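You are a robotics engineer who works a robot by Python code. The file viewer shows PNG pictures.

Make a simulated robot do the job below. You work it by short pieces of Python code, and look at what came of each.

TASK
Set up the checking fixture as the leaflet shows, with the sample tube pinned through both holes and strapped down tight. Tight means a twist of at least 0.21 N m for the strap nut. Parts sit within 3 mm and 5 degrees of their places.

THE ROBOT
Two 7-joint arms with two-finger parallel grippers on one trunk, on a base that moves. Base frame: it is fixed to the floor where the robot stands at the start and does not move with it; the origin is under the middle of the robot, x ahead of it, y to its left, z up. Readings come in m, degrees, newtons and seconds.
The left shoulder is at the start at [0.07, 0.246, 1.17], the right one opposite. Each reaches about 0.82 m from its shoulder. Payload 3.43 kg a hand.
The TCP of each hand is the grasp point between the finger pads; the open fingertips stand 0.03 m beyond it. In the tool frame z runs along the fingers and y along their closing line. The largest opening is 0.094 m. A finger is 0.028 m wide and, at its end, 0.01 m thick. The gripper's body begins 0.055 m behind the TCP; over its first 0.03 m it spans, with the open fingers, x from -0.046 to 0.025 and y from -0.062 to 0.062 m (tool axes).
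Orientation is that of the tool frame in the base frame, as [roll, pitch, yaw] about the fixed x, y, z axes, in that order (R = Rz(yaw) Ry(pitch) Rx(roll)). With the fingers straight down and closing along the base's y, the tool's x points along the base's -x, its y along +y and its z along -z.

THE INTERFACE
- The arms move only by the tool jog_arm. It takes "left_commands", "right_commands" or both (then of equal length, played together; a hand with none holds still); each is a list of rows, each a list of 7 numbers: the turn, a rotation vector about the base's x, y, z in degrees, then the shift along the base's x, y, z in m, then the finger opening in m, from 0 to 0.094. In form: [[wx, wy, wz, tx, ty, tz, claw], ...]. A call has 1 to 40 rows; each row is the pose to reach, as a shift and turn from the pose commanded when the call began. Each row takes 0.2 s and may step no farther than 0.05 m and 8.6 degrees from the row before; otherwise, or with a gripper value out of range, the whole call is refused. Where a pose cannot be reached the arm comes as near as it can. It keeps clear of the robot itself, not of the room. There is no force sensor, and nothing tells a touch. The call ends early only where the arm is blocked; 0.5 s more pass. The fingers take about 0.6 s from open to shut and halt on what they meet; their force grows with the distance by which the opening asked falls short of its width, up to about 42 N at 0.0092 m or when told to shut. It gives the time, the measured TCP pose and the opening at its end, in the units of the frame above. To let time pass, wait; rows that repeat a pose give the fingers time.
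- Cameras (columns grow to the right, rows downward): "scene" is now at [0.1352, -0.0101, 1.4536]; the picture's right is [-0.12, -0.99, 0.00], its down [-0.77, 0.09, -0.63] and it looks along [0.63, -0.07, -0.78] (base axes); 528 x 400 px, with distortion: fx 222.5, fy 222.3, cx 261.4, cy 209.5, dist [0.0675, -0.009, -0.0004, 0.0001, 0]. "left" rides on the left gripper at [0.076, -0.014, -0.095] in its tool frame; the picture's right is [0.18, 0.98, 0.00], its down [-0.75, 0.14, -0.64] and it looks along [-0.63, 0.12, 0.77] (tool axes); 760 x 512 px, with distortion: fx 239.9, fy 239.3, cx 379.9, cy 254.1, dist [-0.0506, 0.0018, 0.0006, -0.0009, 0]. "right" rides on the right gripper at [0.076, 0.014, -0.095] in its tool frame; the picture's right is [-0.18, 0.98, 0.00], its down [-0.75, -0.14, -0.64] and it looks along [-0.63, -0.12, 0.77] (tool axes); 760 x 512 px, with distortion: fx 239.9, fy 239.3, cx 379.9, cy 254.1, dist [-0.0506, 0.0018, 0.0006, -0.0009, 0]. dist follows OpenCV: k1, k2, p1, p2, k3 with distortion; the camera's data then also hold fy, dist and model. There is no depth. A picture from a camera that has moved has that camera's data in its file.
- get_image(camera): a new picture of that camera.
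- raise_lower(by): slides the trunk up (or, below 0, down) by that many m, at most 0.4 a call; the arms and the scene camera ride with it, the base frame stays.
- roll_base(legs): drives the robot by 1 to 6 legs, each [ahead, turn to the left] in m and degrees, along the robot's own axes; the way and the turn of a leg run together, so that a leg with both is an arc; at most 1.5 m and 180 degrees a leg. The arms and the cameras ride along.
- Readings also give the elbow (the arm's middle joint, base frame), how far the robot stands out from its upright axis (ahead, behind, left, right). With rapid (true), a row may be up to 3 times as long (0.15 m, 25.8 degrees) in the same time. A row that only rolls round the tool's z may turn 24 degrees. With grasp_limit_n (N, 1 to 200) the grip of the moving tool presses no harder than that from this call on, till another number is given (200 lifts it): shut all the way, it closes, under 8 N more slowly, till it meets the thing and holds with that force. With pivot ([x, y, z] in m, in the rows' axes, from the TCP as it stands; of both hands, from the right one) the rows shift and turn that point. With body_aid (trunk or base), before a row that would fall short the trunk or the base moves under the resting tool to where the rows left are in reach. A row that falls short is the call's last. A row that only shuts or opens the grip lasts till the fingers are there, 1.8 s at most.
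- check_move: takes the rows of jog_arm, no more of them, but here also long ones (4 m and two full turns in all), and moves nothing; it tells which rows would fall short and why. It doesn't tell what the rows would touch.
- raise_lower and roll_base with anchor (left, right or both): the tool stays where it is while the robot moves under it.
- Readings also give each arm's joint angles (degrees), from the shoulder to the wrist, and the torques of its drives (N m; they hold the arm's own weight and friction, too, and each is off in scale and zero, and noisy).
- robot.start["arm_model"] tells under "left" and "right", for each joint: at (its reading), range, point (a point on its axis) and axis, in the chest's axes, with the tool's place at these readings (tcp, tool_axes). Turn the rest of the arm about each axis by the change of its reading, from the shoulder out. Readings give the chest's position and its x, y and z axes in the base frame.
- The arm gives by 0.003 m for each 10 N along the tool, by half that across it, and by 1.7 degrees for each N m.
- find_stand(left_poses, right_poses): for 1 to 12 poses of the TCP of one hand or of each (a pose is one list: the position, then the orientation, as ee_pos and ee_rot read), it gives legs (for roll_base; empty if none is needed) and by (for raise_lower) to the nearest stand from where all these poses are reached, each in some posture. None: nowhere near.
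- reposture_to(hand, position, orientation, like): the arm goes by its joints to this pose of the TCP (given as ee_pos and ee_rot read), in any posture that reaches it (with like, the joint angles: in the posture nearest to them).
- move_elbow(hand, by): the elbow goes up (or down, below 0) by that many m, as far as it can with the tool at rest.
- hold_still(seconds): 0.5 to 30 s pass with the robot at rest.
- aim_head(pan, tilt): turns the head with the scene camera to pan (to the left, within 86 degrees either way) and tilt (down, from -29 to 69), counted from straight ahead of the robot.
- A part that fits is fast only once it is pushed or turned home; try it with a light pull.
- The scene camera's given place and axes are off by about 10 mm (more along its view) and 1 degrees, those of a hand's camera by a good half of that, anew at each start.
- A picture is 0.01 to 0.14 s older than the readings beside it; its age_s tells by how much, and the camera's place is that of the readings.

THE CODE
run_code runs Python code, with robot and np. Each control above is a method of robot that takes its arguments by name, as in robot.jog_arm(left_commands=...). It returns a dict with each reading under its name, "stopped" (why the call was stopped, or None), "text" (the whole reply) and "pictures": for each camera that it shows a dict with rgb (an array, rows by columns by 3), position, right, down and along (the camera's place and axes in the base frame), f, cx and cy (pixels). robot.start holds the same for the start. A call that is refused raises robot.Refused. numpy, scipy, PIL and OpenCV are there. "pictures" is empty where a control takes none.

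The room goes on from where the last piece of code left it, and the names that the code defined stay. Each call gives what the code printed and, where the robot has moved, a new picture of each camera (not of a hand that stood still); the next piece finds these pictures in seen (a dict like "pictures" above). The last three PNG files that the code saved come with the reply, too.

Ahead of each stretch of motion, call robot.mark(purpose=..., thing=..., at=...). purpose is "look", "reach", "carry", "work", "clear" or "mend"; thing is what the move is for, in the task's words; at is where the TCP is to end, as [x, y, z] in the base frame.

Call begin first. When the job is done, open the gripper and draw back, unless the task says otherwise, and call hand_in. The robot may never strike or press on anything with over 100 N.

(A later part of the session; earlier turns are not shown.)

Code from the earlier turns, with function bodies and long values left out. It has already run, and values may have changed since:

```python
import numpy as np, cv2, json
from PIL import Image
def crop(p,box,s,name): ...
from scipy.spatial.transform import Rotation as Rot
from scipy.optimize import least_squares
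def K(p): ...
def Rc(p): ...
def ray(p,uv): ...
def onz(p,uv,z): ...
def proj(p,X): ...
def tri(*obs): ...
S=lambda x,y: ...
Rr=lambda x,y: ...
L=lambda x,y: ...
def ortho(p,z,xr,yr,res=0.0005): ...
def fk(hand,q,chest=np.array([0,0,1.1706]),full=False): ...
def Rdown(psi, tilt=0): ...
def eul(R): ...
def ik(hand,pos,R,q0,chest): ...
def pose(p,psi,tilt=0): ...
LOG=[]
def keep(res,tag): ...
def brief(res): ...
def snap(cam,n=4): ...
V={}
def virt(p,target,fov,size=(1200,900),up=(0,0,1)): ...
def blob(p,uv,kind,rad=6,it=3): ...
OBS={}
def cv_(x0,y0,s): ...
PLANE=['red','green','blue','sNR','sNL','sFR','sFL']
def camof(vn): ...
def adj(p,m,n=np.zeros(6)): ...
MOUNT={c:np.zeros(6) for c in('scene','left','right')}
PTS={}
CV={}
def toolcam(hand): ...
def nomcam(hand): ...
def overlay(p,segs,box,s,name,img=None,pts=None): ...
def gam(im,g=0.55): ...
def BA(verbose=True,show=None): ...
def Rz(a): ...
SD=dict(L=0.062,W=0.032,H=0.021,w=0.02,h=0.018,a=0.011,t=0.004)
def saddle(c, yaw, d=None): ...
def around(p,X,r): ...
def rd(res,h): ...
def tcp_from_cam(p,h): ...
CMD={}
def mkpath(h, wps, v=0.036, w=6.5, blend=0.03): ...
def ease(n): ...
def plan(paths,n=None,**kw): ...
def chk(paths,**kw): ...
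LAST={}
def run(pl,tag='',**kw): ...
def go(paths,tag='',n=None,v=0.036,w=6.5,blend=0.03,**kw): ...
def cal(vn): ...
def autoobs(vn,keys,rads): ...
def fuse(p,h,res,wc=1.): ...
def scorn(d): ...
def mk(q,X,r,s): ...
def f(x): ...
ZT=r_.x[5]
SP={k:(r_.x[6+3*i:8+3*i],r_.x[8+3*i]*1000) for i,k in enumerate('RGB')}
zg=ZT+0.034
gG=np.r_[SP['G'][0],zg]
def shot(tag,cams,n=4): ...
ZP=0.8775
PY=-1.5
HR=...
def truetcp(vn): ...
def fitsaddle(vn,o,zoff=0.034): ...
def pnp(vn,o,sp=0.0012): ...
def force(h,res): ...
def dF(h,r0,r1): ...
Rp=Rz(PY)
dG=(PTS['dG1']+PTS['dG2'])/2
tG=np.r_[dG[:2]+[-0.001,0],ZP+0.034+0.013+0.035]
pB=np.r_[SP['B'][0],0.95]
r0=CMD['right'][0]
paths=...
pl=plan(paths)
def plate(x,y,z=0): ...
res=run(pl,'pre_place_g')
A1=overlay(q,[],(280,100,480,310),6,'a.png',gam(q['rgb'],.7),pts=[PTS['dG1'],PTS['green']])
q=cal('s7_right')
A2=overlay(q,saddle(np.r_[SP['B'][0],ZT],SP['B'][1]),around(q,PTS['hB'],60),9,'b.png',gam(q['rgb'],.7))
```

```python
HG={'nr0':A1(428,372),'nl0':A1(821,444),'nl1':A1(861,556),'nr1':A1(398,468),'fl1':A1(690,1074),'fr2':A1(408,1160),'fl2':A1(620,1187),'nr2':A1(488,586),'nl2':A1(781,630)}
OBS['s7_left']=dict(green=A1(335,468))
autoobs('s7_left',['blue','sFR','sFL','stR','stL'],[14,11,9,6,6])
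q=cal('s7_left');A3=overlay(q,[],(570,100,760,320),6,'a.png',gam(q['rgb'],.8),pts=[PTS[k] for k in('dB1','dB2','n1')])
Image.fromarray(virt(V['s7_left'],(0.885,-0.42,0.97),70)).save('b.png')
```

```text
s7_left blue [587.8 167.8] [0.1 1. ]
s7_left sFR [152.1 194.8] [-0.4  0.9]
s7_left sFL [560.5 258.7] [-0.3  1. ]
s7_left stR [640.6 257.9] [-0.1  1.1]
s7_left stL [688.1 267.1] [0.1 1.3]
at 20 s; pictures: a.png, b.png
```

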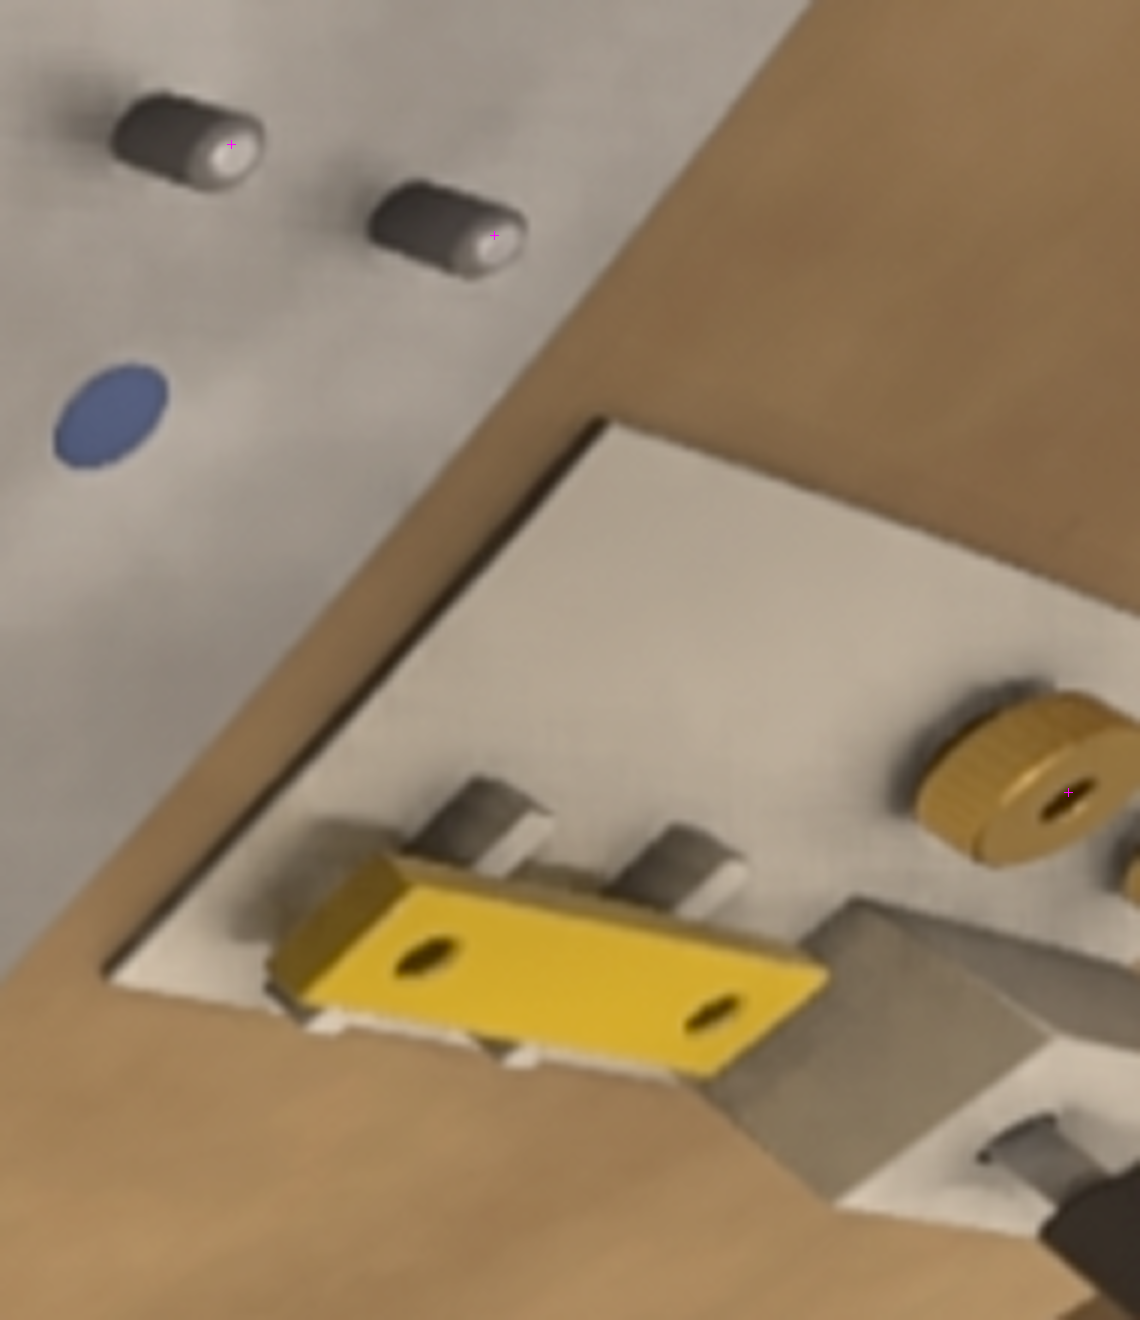

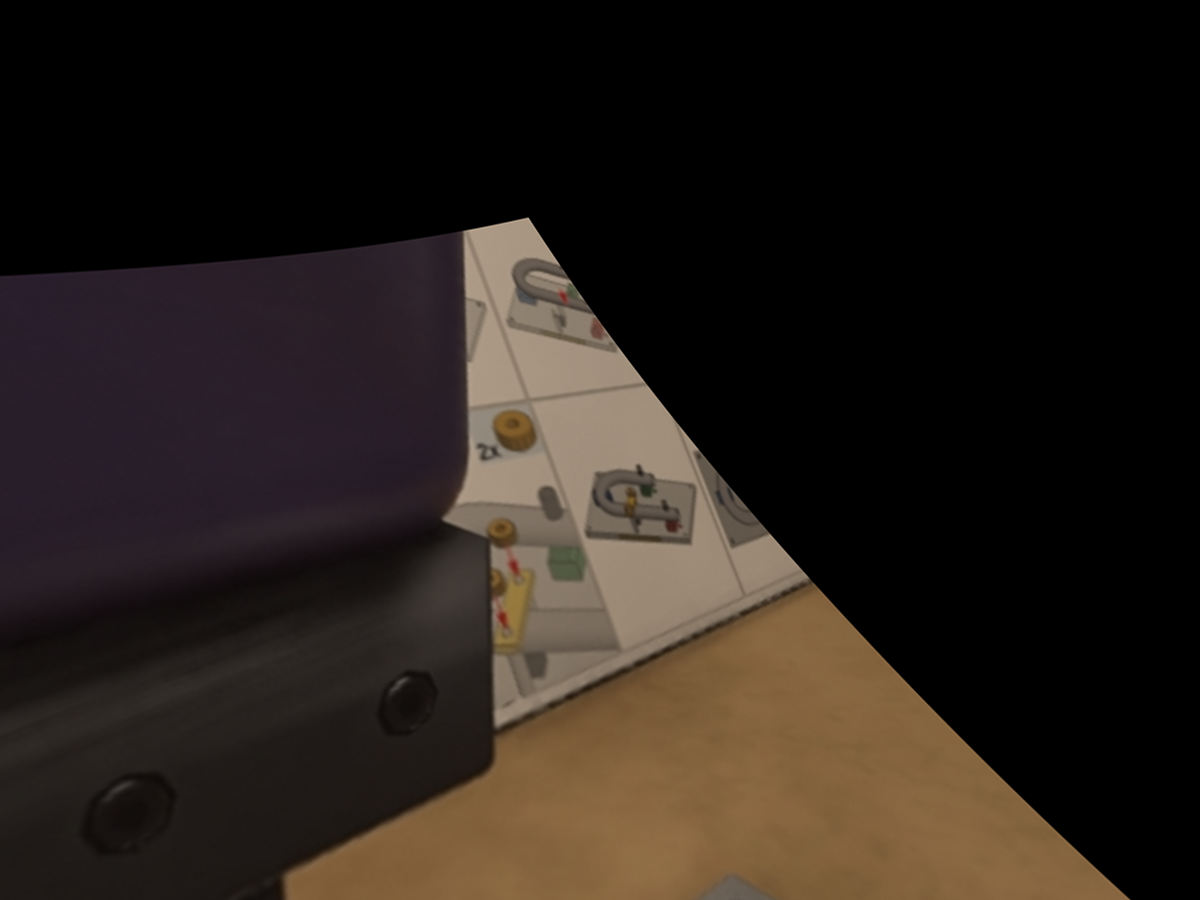

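```python
OBS['s7_left'].update(dB1=A3(232,152),dB2=A3(496,243),n1=A3(1069,800),dG1=A1(603,403))
OBS['s7_right']={'hB':A2(538,558)};autoobs('s7_right',['red','green','blue'],[13,8,6])
BA(show=['dG1','dG2','dB1','dB2','green','hB','stL','stR','n1','n2'])
c,R=fitsaddle('s7_left',HG)
tg=PTS['green']+Rp@[0,0.030,0];print('target',tg,(PTS['dG1']+Rp@[0.0189,0,0]),'delta',(tg-c)*1e3,'cmd',CMD['left'][0])
print('right',truetcp('s7_right')[0],CMD['right'][0],onz(CV['s7_right'],OBS['s7_right']['hB'],ZT+SD['H']))
```

```text
s7_right red [718.4 166.1] [5.6 7.3]
s7_right green [633.2 308.1] [-0.1  0.6]
s7_right blue [726.8 315.7] [-0.4  0.6]
g [ 0.024   0.0218  0.0396 -0.0628  0.0134  0.0475  0.03    0.0002]
scene [ 0.6632 -0.5577 -0.1422] [-4.2235  3.8359 10.2627] sd [0.164  0.1375 0.0871] [1.7017 1.9507 1.4735]
left [ 0.2873  0.1315 -0.0908] [2.4995 1.7825 4.2404] sd [0.0865 0.0672 0.0612] [0.197  0.6079 1.2334]
right [-0.8095  0.0887  0.3406] [-0.1955  2.2971 -2.3858] sd [0.082  0.0652 0.0619] [0.2241 0.6093 1.2767]
dG1 [ 0.6729 -0.1267  0.8914] [0.8 0.4 1.3]
dG2 [ 0.7101 -0.1288  0.8914] [1.  0.8 1.4]
dB1 [0.6204 0.0101 0.8915] [0.8 0.4 1.3]
dB2 [0.6214 0.0479 0.8917] [0.8 0.5 1.3]
green [ 0.6912 -0.1575  0.8787] [0.8 0.4 1.3]
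hB [ 0.656  -0.5197  0.8808] [0.9 0.7 1.4]
stL [0.7206 0.2153 0.8841] [1.  0.8 1.4]
stR [0.7188 0.1435 0.8842] [0.9 0.6 1.3]
n1 [0.6699 0.2505 0.8794] [1.  0.7 1.3]
n2 [0.6749 0.3267 0.8784] [1.2 1.2 1.6]
s0_scene {} [ 0.2 -0.1 -0. ]
s0_right {} [ 0.8  0.6 -0.4]
s0_left {} [-0.5 -0.5  0.1]
s1_scene {} [-0.2  0.1  0. ]
s1_right {'dG1': 0.72, 'st2': 0.9, 'k1': 0.61, 'k2': 1.07} [-0.3  0.5  1. ]
s1_left {'hR': 0.68} [-0.8  0.6  0.7]
s2_right {'hR': 0.84, 'hB': 0.72} [0.3 0.4 1.1]
s2_left {} [ 0.2 -0.8  0.3]
s2_scene {} [-0.   0.  -0.1]
s4_right {} [ 0.6 -0.2 -0.3]
s5_right {} [ 0.8  0.  -0.2]
s7_left {} [-0.1  0.5 -0.1]
s7_right {'red': 4.07} [-1.1 -1.3 -3.2]
left {1: 0.71, 3: 0.93} 
right {1: 0.84, 3: 0.75} 
in hand mm [-0.3508  0.0797  2.0144] deg [ 0.0718 -0.2416  0.3299] res [ 0.5 -0.2 -0.2 -0.3 -0.9 -0.7  0.7  0.7  0.1  0.1 -0.6 -0.   0.1 -0.2 -0.  -0.3  0.3  0.6]
tcp [ 0.6898 -0.1273  0.9588] bottom centre [ 0.6895 -0.1272  0.9268] rpy [ 0.11 -0.37 -1.05]
target [ 0.692  -0.1275  0.8787] [ 0.6918 -0.1272  0.8914] delta [  2.5552  -0.3197 -48.0503] cmd [ 0.69   -0.1277  0.9595]
right [ 0.6564 -0.5194  0.948 ] [ 0.6555 -0.5192  0.95  ] [ 0.656  -0.5199  0.8805]
at 20 s; pictures: none, as the robot has not moved
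```

```python
OBS['s7_right']['red']=blob(V['s7_right'],(718,167),'col',10,it=1);print(OBS['s7_right']['red'])
crop(V['s7_right'],(690,140,750,200),10,'a.png')
del OBS['s7_right']['red']
BA(show=['dG1','dG2','dB1','dB2','green','hB','stL','stR','n1','n2'])
c,R=fitsaddle('s7_left',HG)
tg=PTS['green']+Rp@[0,0.030,0];print('target',tg,(PTS['dG1']+Rp@[0.0189,0,0]),'delta',(tg-c)*1e3,'cmd',CMD['left'][0])
print('right',truetcp('s7_right')[0],CMD['right'][0],onz(CV['s7_right'],OBS['s7_right']['hB'],ZT+SD['H']))
```

```text
(np.float64(718.2209725608313), np.float64(167.07203447738164))
g [ 0.0238  0.0216  0.0393 -0.0627  0.0133  0.0474  0.03    0.0001]
scene [ 0.5354 -0.5311 -0.1274] [-4.3513  2.9235 10.6061] sd [0.1638 0.1364 0.0855] [1.6946 1.9445 1.4431]
left [ 0.4262  0.1139 -0.0441] [2.5232 2.1733 4.7609] sd [0.0861 0.066  0.0597] [0.1937 0.6037 1.1876]
right [-0.5544  0.0683  0.3649] [-0.1694  2.8622 -1.815 ] sd [0.0819 0.0615 0.059 ] [0.2188 0.6053 1.2284]
dG1 [ 0.6729 -0.1268  0.8903] [0.8 0.4 1.3]
dG2 [ 0.71   -0.129   0.8903] [0.9 0.8 1.3]
dB1 [0.6204 0.0101 0.8907] [0.8 0.4 1.2]
dB2 [0.6214 0.048  0.8909] [0.8 0.5 1.2]
green [ 0.691  -0.1576  0.8779] [0.8 0.4 1.2]
hB [ 0.6551 -0.519   0.8812] [0.9 0.6 1.4]
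stL [0.7208 0.2153 0.883 ] [1.  0.8 1.3]
stR [0.7189 0.1435 0.8831] [0.9 0.6 1.3]
n1 [0.67   0.2506 0.8785] [0.9 0.7 1.3]
n2 [0.6749 0.3266 0.8776] [1.1 1.2 1.5]
s0_scene {} [ 0.1 -0.1  0.1]
s0_right {} [1.  0.4 0. ]
s0_left {} [-0.5 -0.3  0.3]
s1_scene {} [-0.1  0.1 -0. ]
s1_right {'dG1': 0.67, 'st2': 0.91, 'k1': 0.66, 'k2': 1.02} [0.1 0.2 0.9]
s1_left {'hR': 0.65} [-0.6  0.8  0.5]
s2_right {'hR': 0.78} [-0.1 -0.3  0.2]
s2_left {} [ 0.1 -0.8 -0.1]
s2_scene {} [ 0.   0.  -0.2]
s4_right {} [ 0.2 -0.4 -0.4]
s5_right {} [ 0.3 -0.1 -0.4]
s7_left {} [-0.4  0.3 -0.6]
s7_right {} [-0.2  0.1 -0.3]
left {1: 0.61, 3: 0.78} 
right {1: 0.74, 3: 0.7} 
in hand mm [-0.0256  0.1401  1.7125] deg [ 0.0652 -0.1273  0.2874] res [ 0.5 -0.2 -0.2 -0.3 -0.9 -0.7  0.6  0.7  0.1  0.1 -0.6  0.   0.1 -0.1 -0.  -0.3  0.3  0.6]
tcp [ 0.6894 -0.1275  0.9583] bottom centre [ 0.6894 -0.1273  0.926 ] rpy [ 0.1  -0.24 -1.09]
target [ 0.6918 -0.1277  0.8779] [ 0.6918 -0.1273  0.8903] delta [  2.3973  -0.331  -48.1307] cmd [ 0.69   -0.1277  0.9595]
right [ 0.656  -0.5185  0.9499] [ 0.6555 -0.5192  0.95  ] [ 0.6554 -0.5189  0.8805]
at 20 s; pictures: a.png
```

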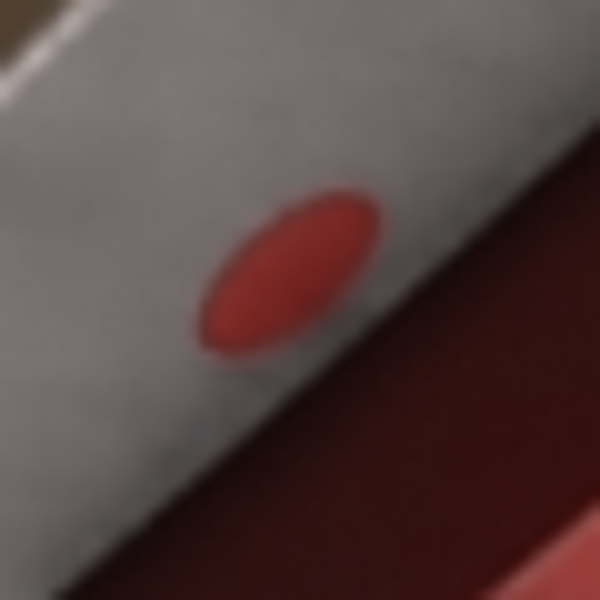

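```python
HG={k:v for k,v in HG.items() if k not in('nr2','nl2')};HG['h']=A1(574,816)
c,R=fitsaddle('s7_left',HG);print((tg-c)*1e3)
q=CV['s7_left'];overlay(q,saddle(c,R),(310,150,450,310),7,'a.png',gam(q['rgb'],.6))
```

```text
in hand mm [-0.0885  0.1533  1.7072] deg [-0.0666 -0.0634  0.1874] res [ 0.6 -0.3 -0.1 -0.4 -0.7 -0.7  0.9  0.7  0.2  0.  -0.5 -0.   0.2 -0.2 -0.7  0.7]
tcp [ 0.6894 -0.1275  0.9583] bottom centre [ 0.6894 -0.1273  0.926 ] rpy [-0.03 -0.18 -1.19]
[  2.4598  -0.3457 -48.1253]
at 20 s; pictures: a.png
```

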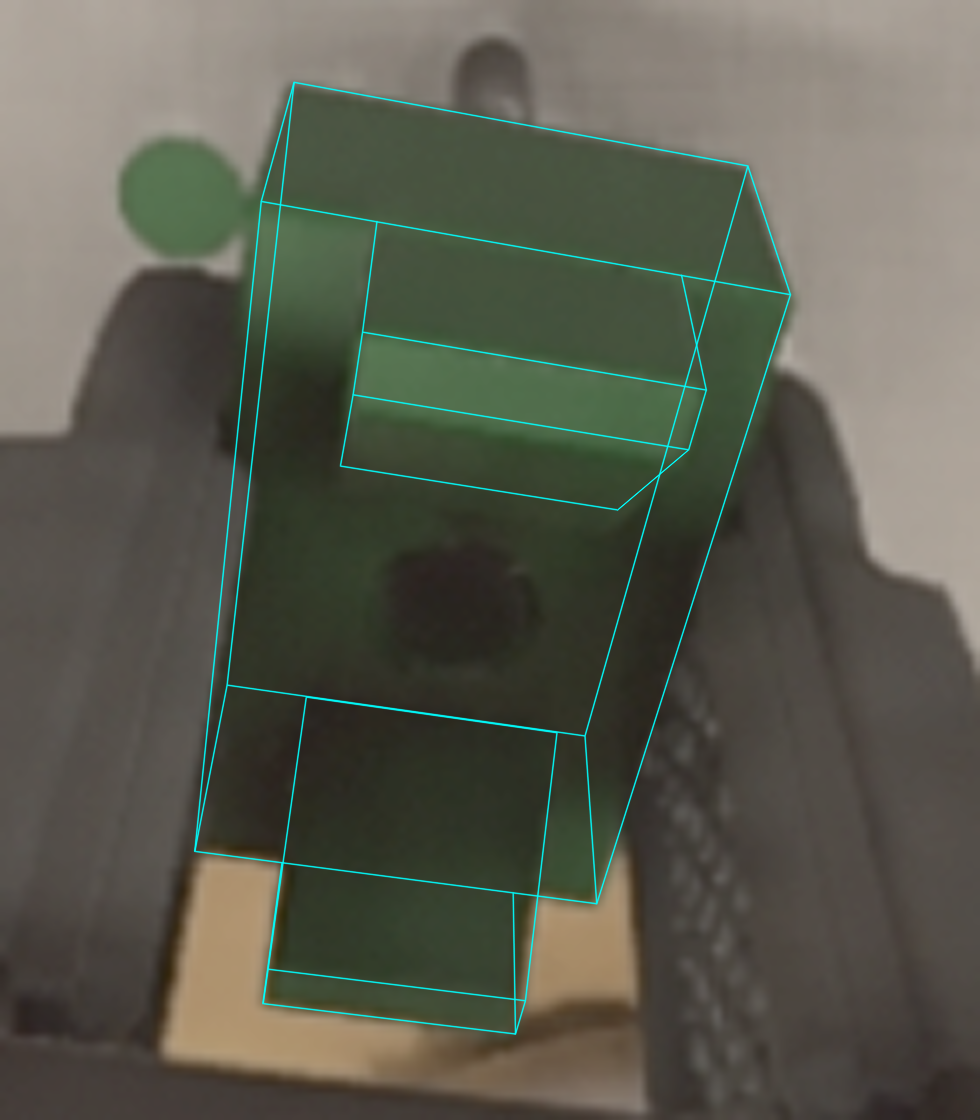

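```python
ZP=0.8778
t=CMD['left'][0]+np.array([0.0022,-0.0003,-0.033]);gB=np.array([0.6553,-0.5194,zg])
robot.mark(purpose='carry',thing='green saddle',at=[float(x) for x in plate(189.6,176.8,33)])
pl=plan({'left':[(t,Rdown(PY-0.3),0)],'right':[(gB,Rdown(32),0.052)]},v=0.02)
pl['right'].append(pl['right'][-1][:6]+[0.]);pl['left'].append(pl['left'][-1])
res=run(pl,'near_g');shot('s8',['left','right'])
def marks(vn,ks):
    q=cal(vn);o={}
    for k,rad in ks.items():
        uv=proj(q,PTS[k])[0];b=blob(V[vn],uv,'col' if k in PLANE[:3] else 'dark',rad,it=3)
        if b is not None and np.linalg.norm(b-uv)<3.5:o[k]=b
    return o
o=marks('s8_left',dict(blue=16,sFR=12,sFL=10,stR=7,stL=6));pnp('s8_left',o)
c,R=fitsaddle('s8_left',HG);print((tg-c)*1e3)
q=CV['s8_left'];overlay(q,saddle(c,R),(290,150,450,310),7,'a.png',gam(q['rgb'],.6),pts=[PTS['green']])
q=cal('s8_right');A2=overlay(q,[],(280,100,480,310),6,'b.png',gam(q['rgb'],.6))
```

```text
left cmd [ 0.6922 -0.128   0.9265] err mm [-1.2  1.1  0.5] rot err [ 0.19 -0.21 -0.1 ] grip 0.0352
   q [103.8, 4.8, 66.2, 85.1, 82.9, 82.3, -131.1] tau [16.66, 1.53, 8.59, -1.7, 0.02, -0.11, 0.04]
right cmd [ 0.6553 -0.5194  0.8917] err mm [-0.9  0.7  0.6] rot err [ 0.17  0.11 -0.1 ] grip 0.0349
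   q [135.2, 83.0, 27.8, 106.9, -65.1, -85.8, 14.3] tau [8.96, -8.44, 8.72, -0.69, -0.01, 0.16, 0.02]
t 22.1 stopped None chest [0.2249, -0.0754, 1.1677]
pnp res {'blue': 0.0, 'sFR': 0.0, 'sFL': 0.1, 'stR': 0.1, 'stL': 0.3} shift [-0.3  0.2 -0.7] [-0.06  0.01 -0.04]
in hand mm [-0.0885  0.1533  1.7072] deg [-0.0666 -0.0634  0.1874] res [ 0.6 -0.3 -0.1 -0.4 -0.7 -0.7  0.9  0.7  0.2  0.  -0.5 -0.   0.2 -0.2 -0.7  0.7]
tcp [ 0.6917 -0.1277  0.9257] bottom centre [ 0.6916 -0.1275  0.8934] rpy [ 0.01 -0.14 -1.73]
[  0.2121  -0.1897 -15.5508]
at 22 s; pictures: scene, right, left, a.png, b.png
```

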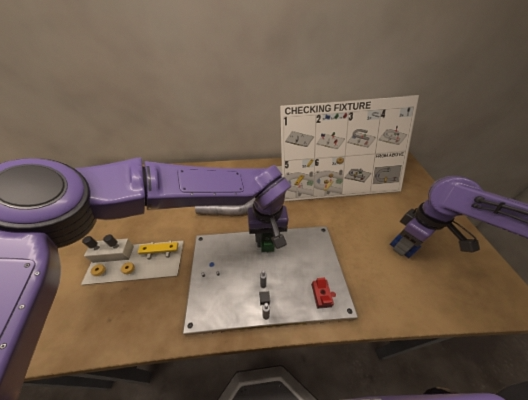

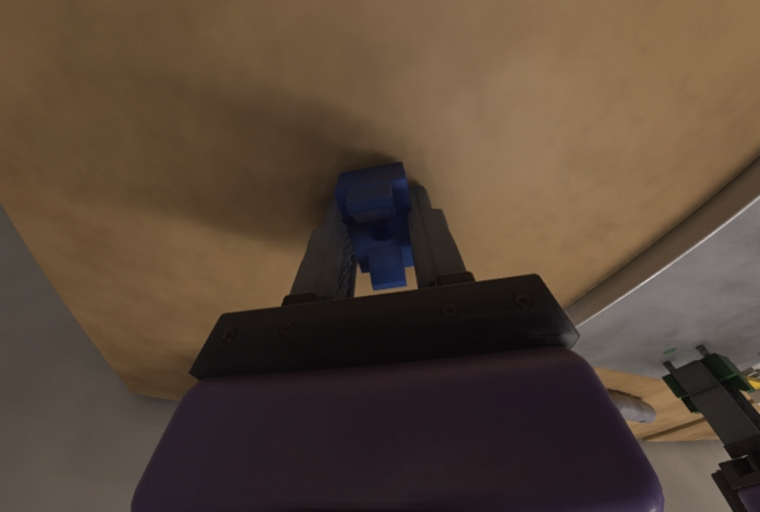

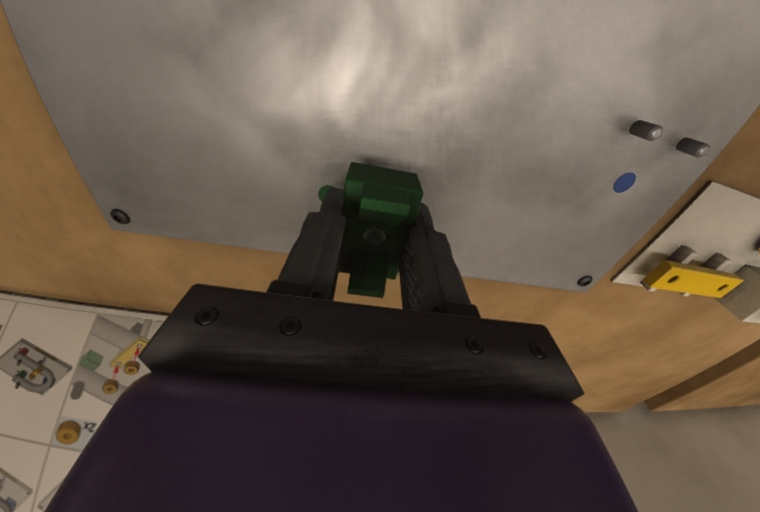

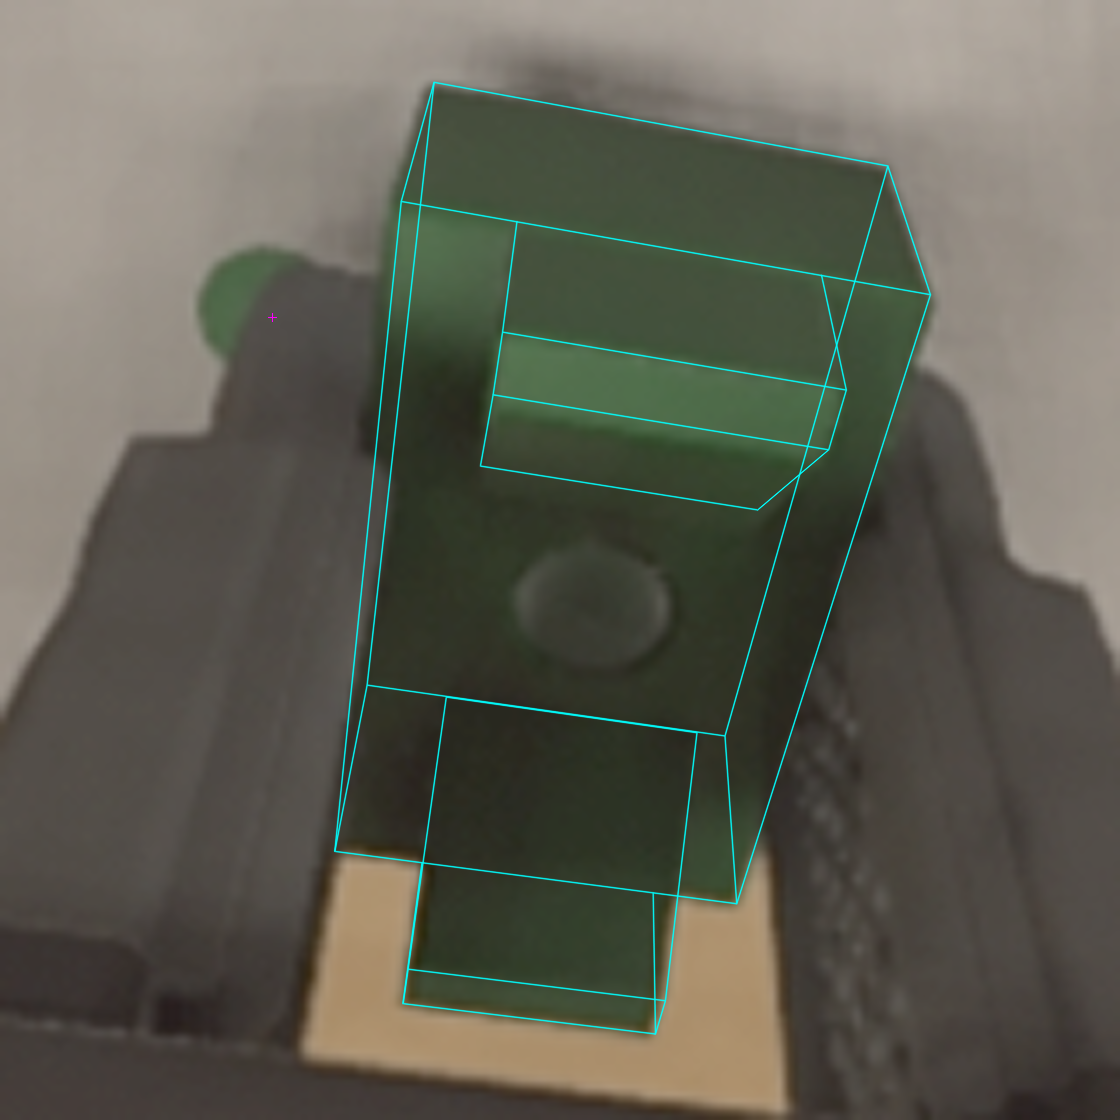

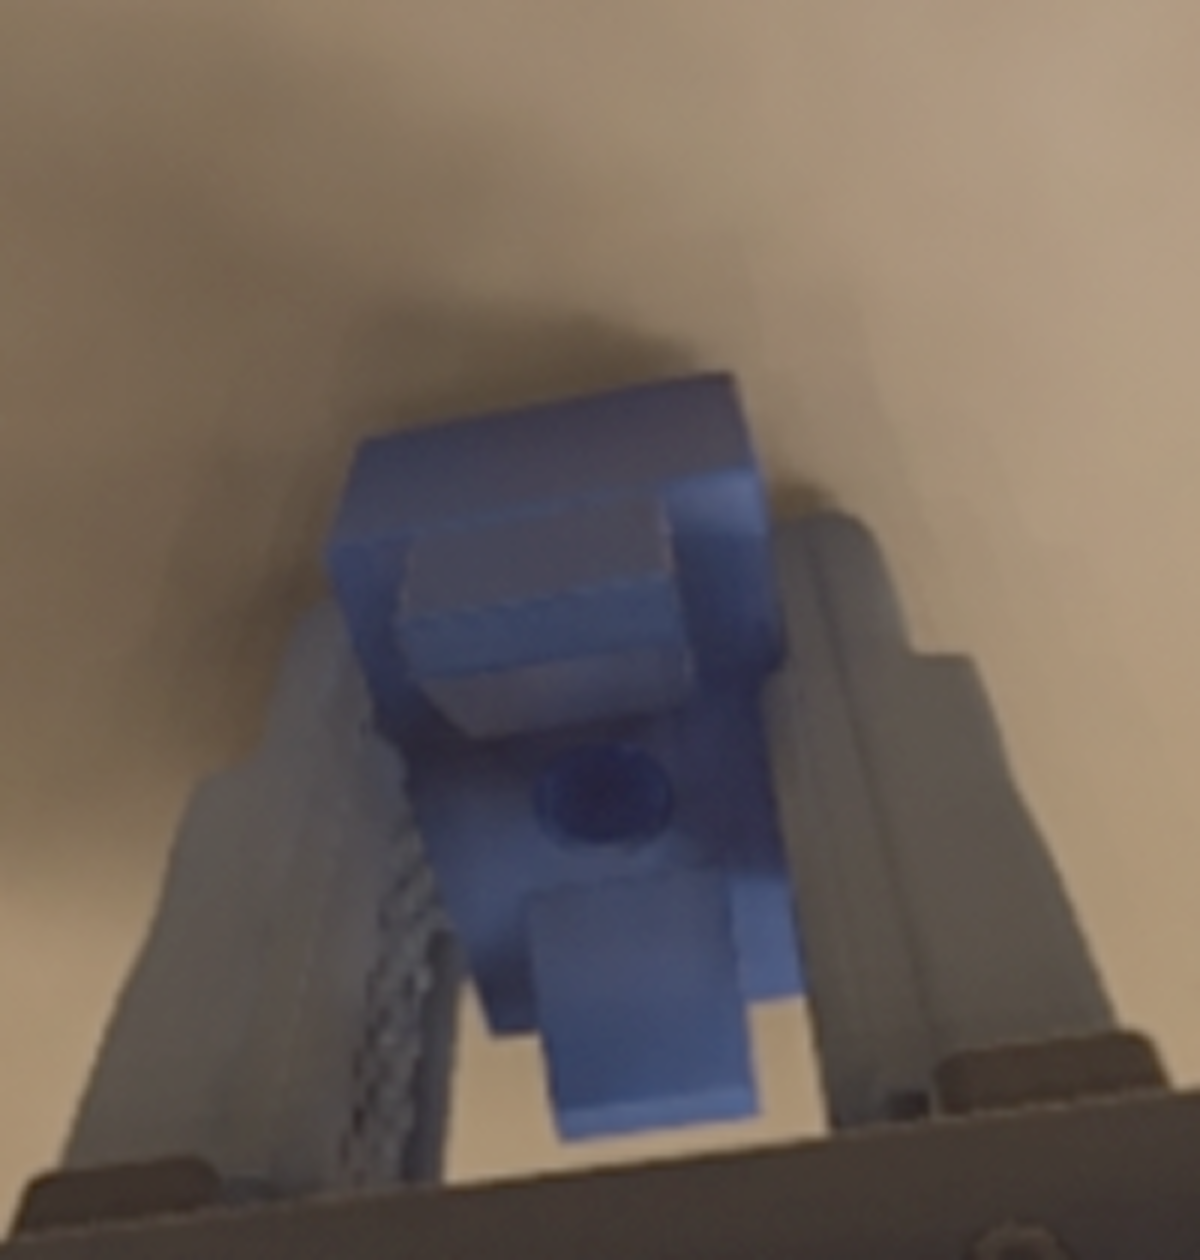

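```python
t=CMD['left'][0]+np.array([0.0,-0.0002,-0.0185])
res=go({'left':[(t,Rdown(PY-0.1),0)]},'seat_g',v=0.005,blend=0.001);shot('s9',['left'])
o=marks('s9_left',dict(blue=16,sFR=13,sFL=10,stR=7,stL=6));pnp('s9_left',o)
c,R=fitsaddle('s9_left',HG);print((tg-c)*1e3);print('force',dF('left',LOG[-2][1],LOG[-1][1]))
q=CV['s9_left'];overlay(q,saddle(c,R),(290,150,450,310),7,'a.png',gam(q['rgb'],.6),pts=[PTS['green']])
```

```text
left cmd [ 0.6922 -0.1282  0.908 ] err mm [0.4 1.  2.6] rot err [-0.   0.  -0.3] grip 0.0352
   q [102.0, 4.3, 65.4, 84.2, 82.2, 80.8, -130.7] tau [13.12, 0.66, 5.59, -0.63, 0.05, -0.06, -0.06]
t 23.7 stopped None chest [0.2233, -0.0755, 1.1702]
pnp res {'blue': 0.0, 'sFR': 0.1, 'sFL': 0.2, 'stR': 0.1, 'stL': 0.2} shift [-0.4 -0.1  0.2] [-0.06  0.01 -0.11]
in hand mm [-0.0885  0.1533  1.7072] deg [-0.0666 -0.0634  0.1874] res [ 0.6 -0.3 -0.1 -0.4 -0.7 -0.7  0.9  0.7  0.2  0.  -0.5 -0.   0.2 -0.2 -0.7  0.7]
tcp [ 0.6921 -0.1279  0.9101] bottom centre [ 0.692  -0.1277  0.8779] rpy [-0.1  -0.03 -1.71]
[-0.1466  0.0789  0.0252]
force [-0.3021  0.0961 -9.0527]
at 24 s; pictures: scene, left, a.png
```

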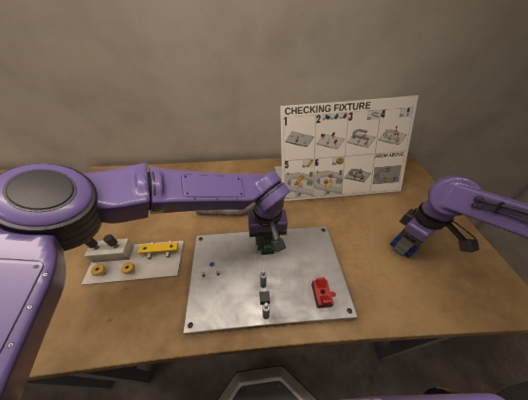

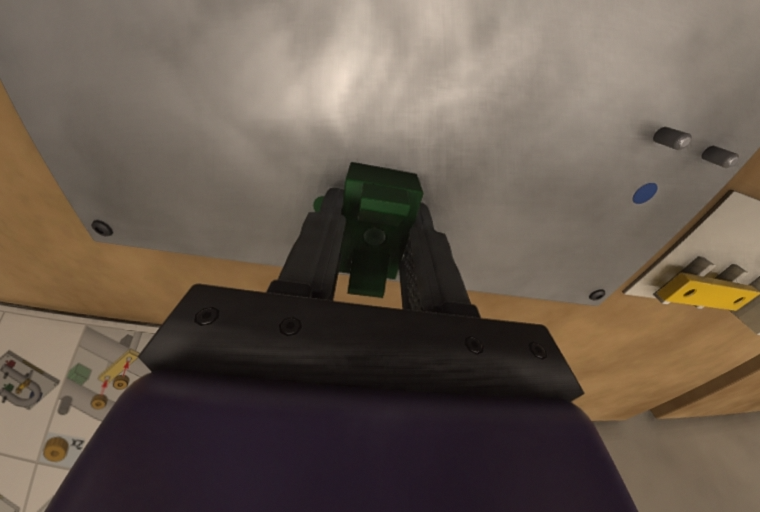

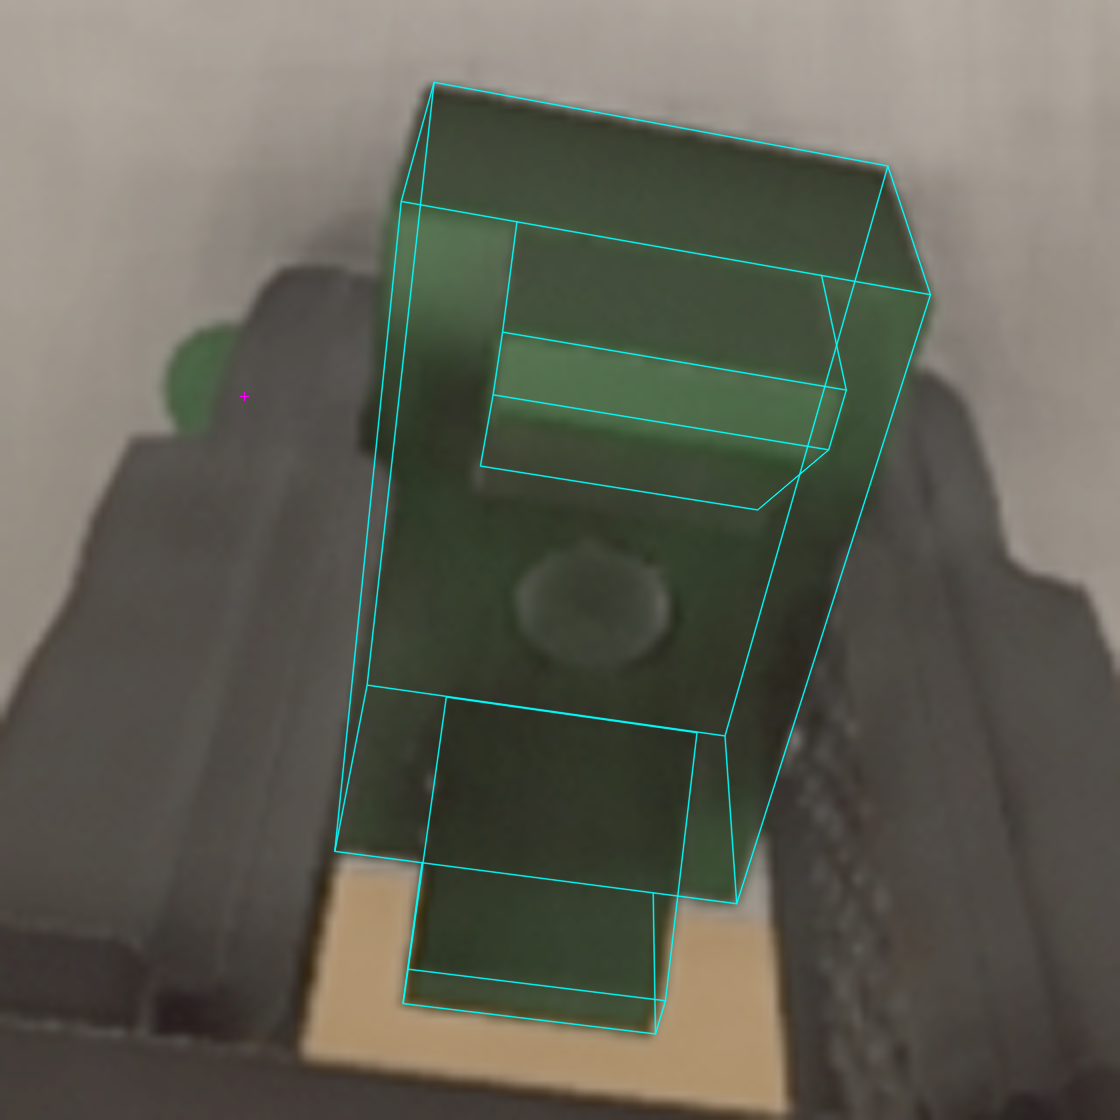

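```python
robot.mark(purpose='clear',thing='green saddle',at=[float(x) for x in CMD['left'][0]+[0,0,0.002]])
res=run({'left':[[0,0,0,0,0,0.002,0.052]]},'open_g')
dB=(PTS['dB1']+PTS['dB2'])/2;print(dB,PTS['blue']-Rp@[0.03,0,0])
tB=np.r_[dB[:2]+[0,-0.0012],ZP+0.034+0.013+0.03]
l0=CMD['left'][0];wait=np.array([0.79,0.24,1.04])
paths={'left':[(l0+[0,0,0.075],Rdown(PY),0.056),(np.array([0.73,0.0,1.03]),Rdown(25),0.065),(wait,Rdown(70),0.07)],
       'right':[(gB+[0,0,0.07],Rdown(32),0),(np.array([0.655,-0.35,1.015]),Rdown(48),0),(np.array([0.635,-0.06,1.015]),Rdown(80),0),(tB+[0,0,0.02],Rdown(90+PY),0),(tB,Rdown(90+PY),0)]}
pl=plan(paths,v=0.042);print(len(pl['left']),robot.check_move(right_commands=pl['right'],left_commands=pl['left'])['text'])
def simarms(pl):
    q={h:np.array(LAST['res'][h+'_joint angles']) for h in pl};ch=np.array(LAST['res']['chest position']);dm=[]
    for i in range(len(next(iter(pl.values())))):
        cl={}
        for h in pl:
            e=pl[h][i];p=CMD[h][0]+e[3:6];R=Rot.from_rotvec(np.radians(e[:3])).as_matrix()@CMD[h][1]
            q[h],er,_=ik(h,p,R,q[h],ch);_,_,pts,_=fk(h,q[h],ch,True)
            cl[h]=np.r_[np.linspace(pts[3],pts[5],8),np.linspace(pts[5],p,5),[p+R@[0.09,0,-0.1]]]
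        if len(cl)==2: dm.append(np.linalg.norm(cl['left'][:,None]-cl['right'][None],axis=2).min())
    print('min centre distance',np.round(dm,2),{h:np.round(v) for h,v in q.items()})
simarms(pl)
```

```text
left cmd [ 0.6922 -0.1282  0.91  ] err mm [-0.2  1.5 -0.5] rot err [ 0.1 -0.1  0.3] grip 0.0521
   q [102.0, 4.4, 65.4, 84.4, 82.2, 80.8, -130.1] tau [14.47, 0.83, 7.61, -1.17, -0.07, -0.46, 0.09]
t 24.4 stopped None chest [0.2236, -0.0751, 1.17]
[0.6209 0.0291 0.8908] [0.6211 0.029  0.8779]
18 every row is in reach
min centre distance [0.39 0.39 0.38 0.36 0.33 0.31 0.29 0.27 0.25 0.23 0.21 0.19 0.18 0.17 0.17 0.17 0.18 0.19] {'left': array([ 122.,   48.,   54.,   84.,   82.,   98., -112.]), 'right': array([113.,  -3.,  65.,  91., -43., -77.,  17.])}
at 24 s; pictures: scene, left
```

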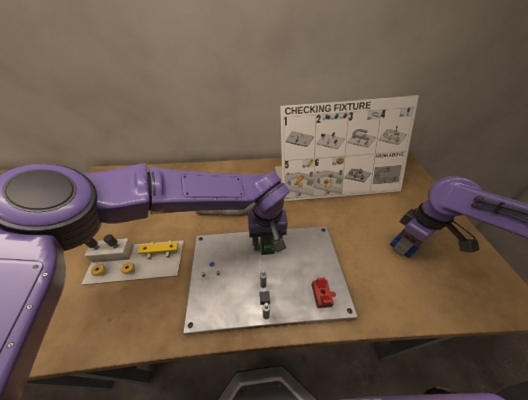

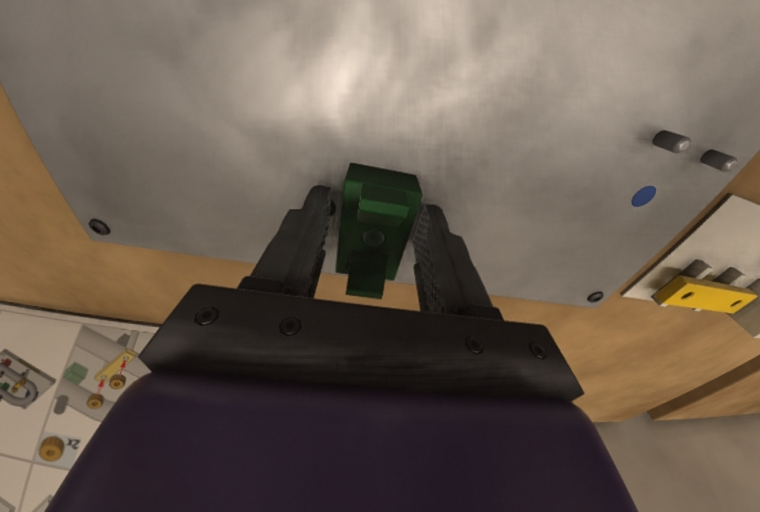

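```python
wait=np.array([0.795,0.27,1.04]);paths['left'][-1]=(wait,Rdown(72),0.07);paths['left'][1]=(np.array([0.735,0.02,1.03]),Rdown(25),0.065)
pl=plan(paths,v=0.042);simarms(pl);tx=robot.check_move(right_commands=pl['right'],left_commands=pl['left'])['text'];print(tx)
assert 'every row' in tx
robot.mark(purpose='carry',thing='blue saddle',at=[float(x) for x in np.r_[dB[:2],ZP+0.034]])
res=run(pl,'pre_place_b');shot('s10',['left','right','scene'])
q=cal('s10_right');A1=overlay(q,[],(280,100,480,310),6,'a.png',gam(q['rgb'],.7),pts=[PTS['dB1'],PTS['blue']])
```

```text
min centre distance [0.39 0.39 0.38 0.36 0.34 0.33 0.31 0.29 0.27 0.25 0.24 0.22 0.21 0.2  0.2  0.2  0.21 0.21] {'left': array([ 122.,   49.,   53.,   81.,   81.,   99., -115.]), 'right': array([113.,  -3.,  65.,  91., -43., -77.,  17.])}
every row is in reach
left cmd [0.795 0.27  1.04 ] err mm [-1.1  1.6 -0.2] rot err [ 0.16 -0.16 -0.  ] grip 0.0691
   q [121.2, 49.8, 54.0, 80.9, 80.6, 99.3, -115.2] tau [14.98, -3.84, 8.47, -2.28, 0.06, -0.05, 0.06]
right cmd [0.6209 0.0279 0.9548] err mm [-0.6  1.1  1.1] rot err [-0.2   0.11  0.1 ] grip 0.0349
   q [112.8, -3.5, 65.7, 91.1, -43.4, -78.0, 18.0] tau [14.57, 4.04, 7.48, -3.63, -0.11, 0.16, 0.03]
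t 28.6 stopped None chest [0.2232, -0.0746, 1.1706]
at 29 s; pictures: scene, right, left, a.png
```

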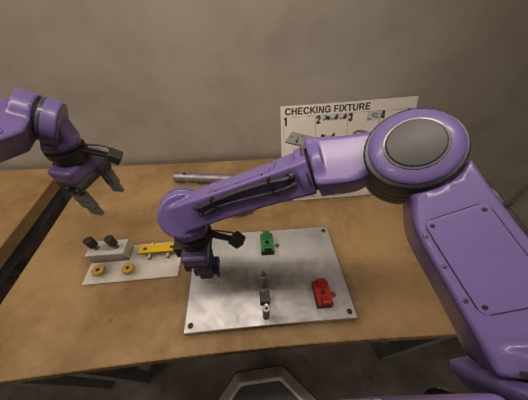

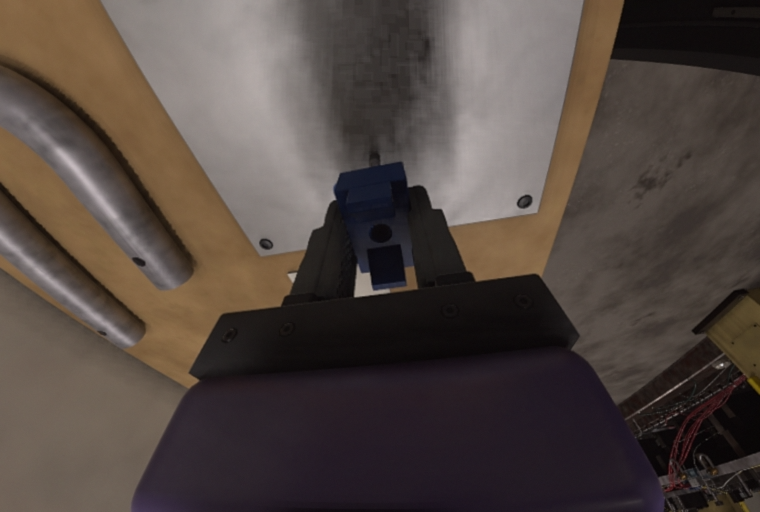

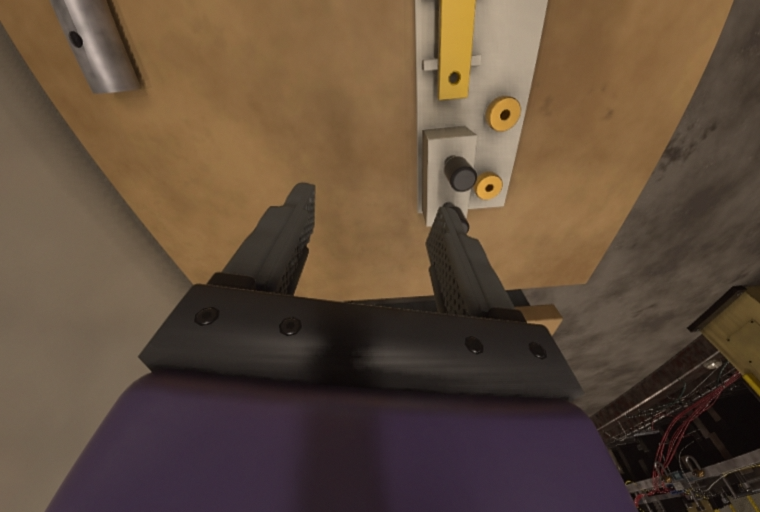

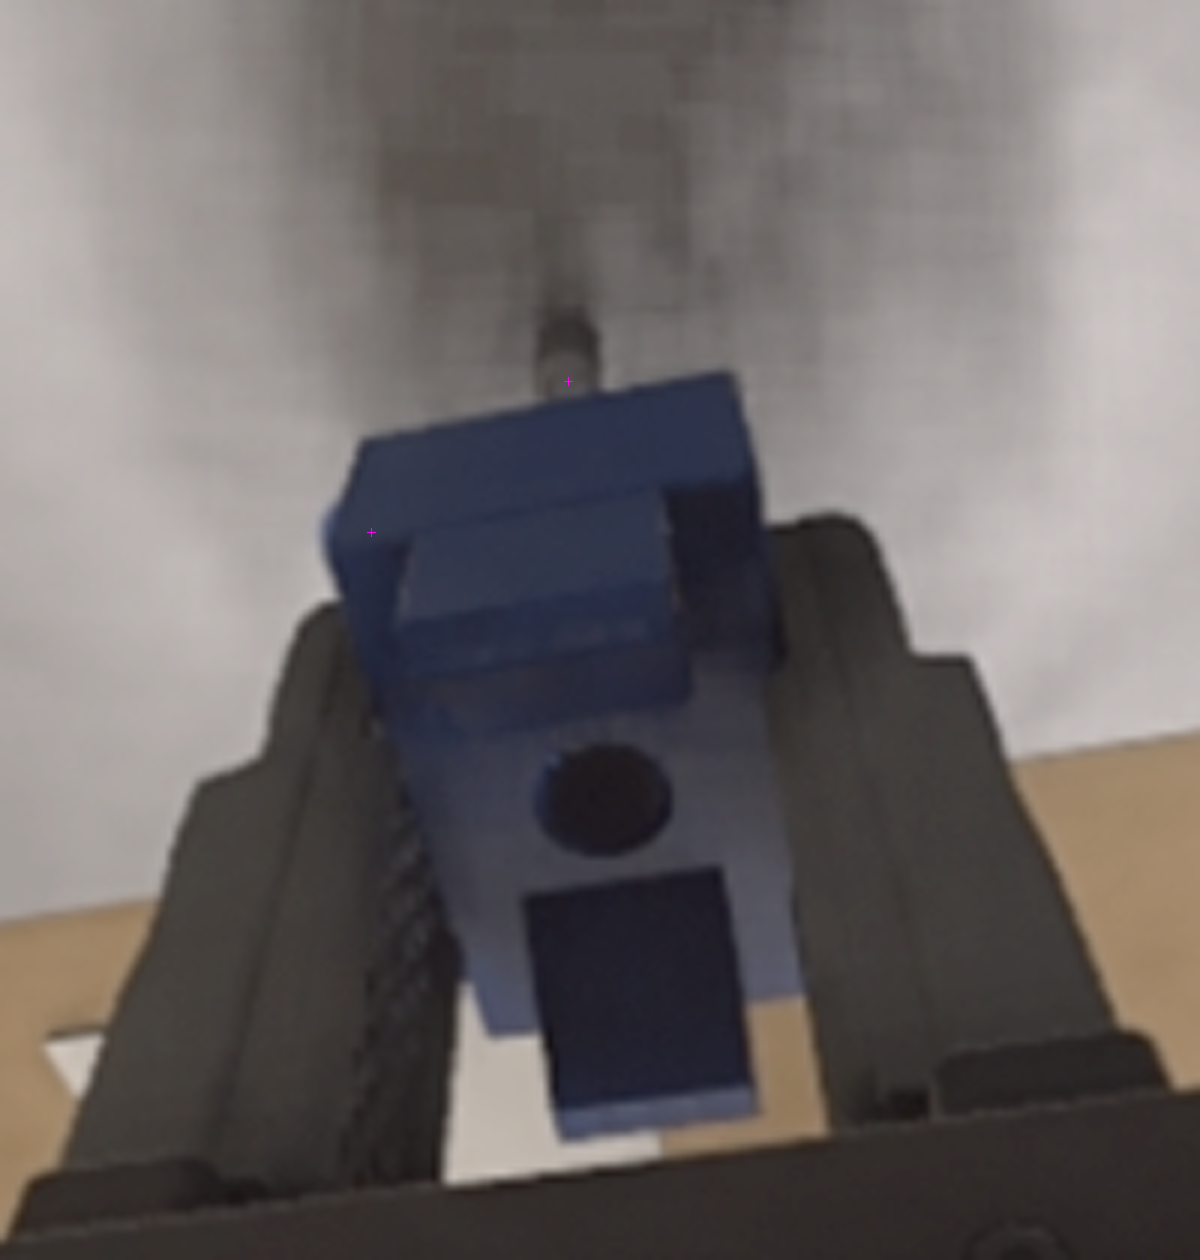

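```python
HB={k:(v[0],v[1]+0.25) for k,v in HR.items()}
OBS['s10_right']=marks('s10_right',dict(sFL=11,sNL=12,tS=8,tL=6));OBS['s10_right']['dB1']=A1(569,384)
OBS['s10_left']=marks('s10_left',dict(stL=8,n1=7,n2=6,tS=10))
for v in('s10_right','s10_left'): print({k:np.round(np.array(b)-proj(cal(v),PTS[k])[0],1) for k,b in OBS[v].items()})
BA(show=['dB1','dB2','tS','tL','n1','n2','stL','stR'])
c,R=fitsaddle('s10_right',HB);dB=(PTS['dB1']+PTS['dB2'])/2;print((dB-c)*1e3,CMD['right'][0])
A2=overlay(CV['s10_left'],[],(405,40,545,245),6,'a.png',gam(V['s10_left']['rgb'],.7),pts=[PTS[k] for k in('stL','n1','n2')])
A3=overlay(CV['s10_right'],[],(0,50,220,360),4,'b.png',gam(V['s10_right']['rgb'],.8),pts=[PTS[k] for k in('tS','tL')])
```

```text
{'sFL': array([0.2, 0.9]), 'sNL': array([-0.1,  0.4]), 'tS': array([0.5, 0.8]), 'tL': array([0.1, 2.3]), 'dB1': array([0.2, 0.4])}
{'stL': array([-0.5,  2.2]), 'n1': array([-0.7,  1.5]), 'n2': array([ 0.3, -0. ])}
g [ 0.0241  0.0215  0.0392 -0.063   0.0133  0.0475  0.03    0.0002]
scene [ 0.6094 -0.6115 -0.1222] [-3.5078  3.7845  9.938 ] sd [0.1592 0.1327 0.0824] [1.6586 1.905  1.2428]
left [ 0.4357  0.127  -0.0465] [2.562  2.1686 4.4701] sd [0.0827 0.0641 0.057 ] [0.1857 0.6062 0.9914]
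right [-0.5422  0.0947  0.3827] [-0.2639  2.8638 -2.0687] sd [0.0798 0.0568 0.0543] [0.203  0.6079 1.0239]
dB1 [0.6202 0.0103 0.8909] [0.5 0.4 1.1]
dB2 [0.6212 0.0481 0.891 ] [0.5 0.4 1.1]
tS [0.8527 0.045  0.8958] [0.8 0.5 1.2]
tL [1.0195 0.1378 0.8962] [2.2 1.2 1.5]
n1 [0.6699 0.2511 0.8785] [0.6 0.6 1.2]
n2 [0.6742 0.3261 0.8784] [0.7 0.7 1.3]
stL [0.7207 0.216  0.8829] [0.6 0.6 1.2]
stR [0.7187 0.1438 0.8833] [0.6 0.5 1.2]
s0_scene {} [ 0.1 -0.1  0.1]
s0_right {} [1.  0.3 0.1]
s0_left {} [-0.5 -0.2  0.3]
s1_scene {} [-0.1  0.1 -0. ]
s1_right {'dG1': 0.68, 'st2': 0.91, 'k1': 0.64, 'k2': 1.02} [0.2 0.2 0.8]
s1_left {'hR': 0.66} [-0.6  0.9  0.6]
s2_right {'hR': 0.8} [-0.1 -0.2  0.1]
s2_left {} [ 0.  -0.5  0.1]
s2_scene {} [ 0.   0.  -0.2]
s4_right {} [ 0.2 -0.4 -0.6]
s5_right {} [ 0.4 -0.1 -0.5]
s7_left {} [-0.3  0.4 -0.6]
s7_right {} [-0.2  0.1 -0.4]
s10_right {} [ 0.  -0.  -0.1]
s10_left {} [-0.  -0.5  0.4]
left {1: 0.61, 3: 0.79} 
right {1: 0.72, 3: 0.72} 
in hand mm [ 1.1177 -0.2052  0.4548] deg [ 0.0447 -0.0617 -0.1944] res [-0.4 -0.3  0.1 -0.   0.5 -0.2 -0.2  0.2  0.3 -0.2  0.6  0.1 -0.6 -0.  -0.4  0.3]
tcp [0.6207 0.0289 0.9549] bottom centre [0.6209 0.03   0.9213] rpy [ 0.18  0.1  88.29]
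[ -0.1949  -0.7612 -30.3479] [0.6209 0.0279 0.9548]
at 29 s; pictures: a.png, b.png
```

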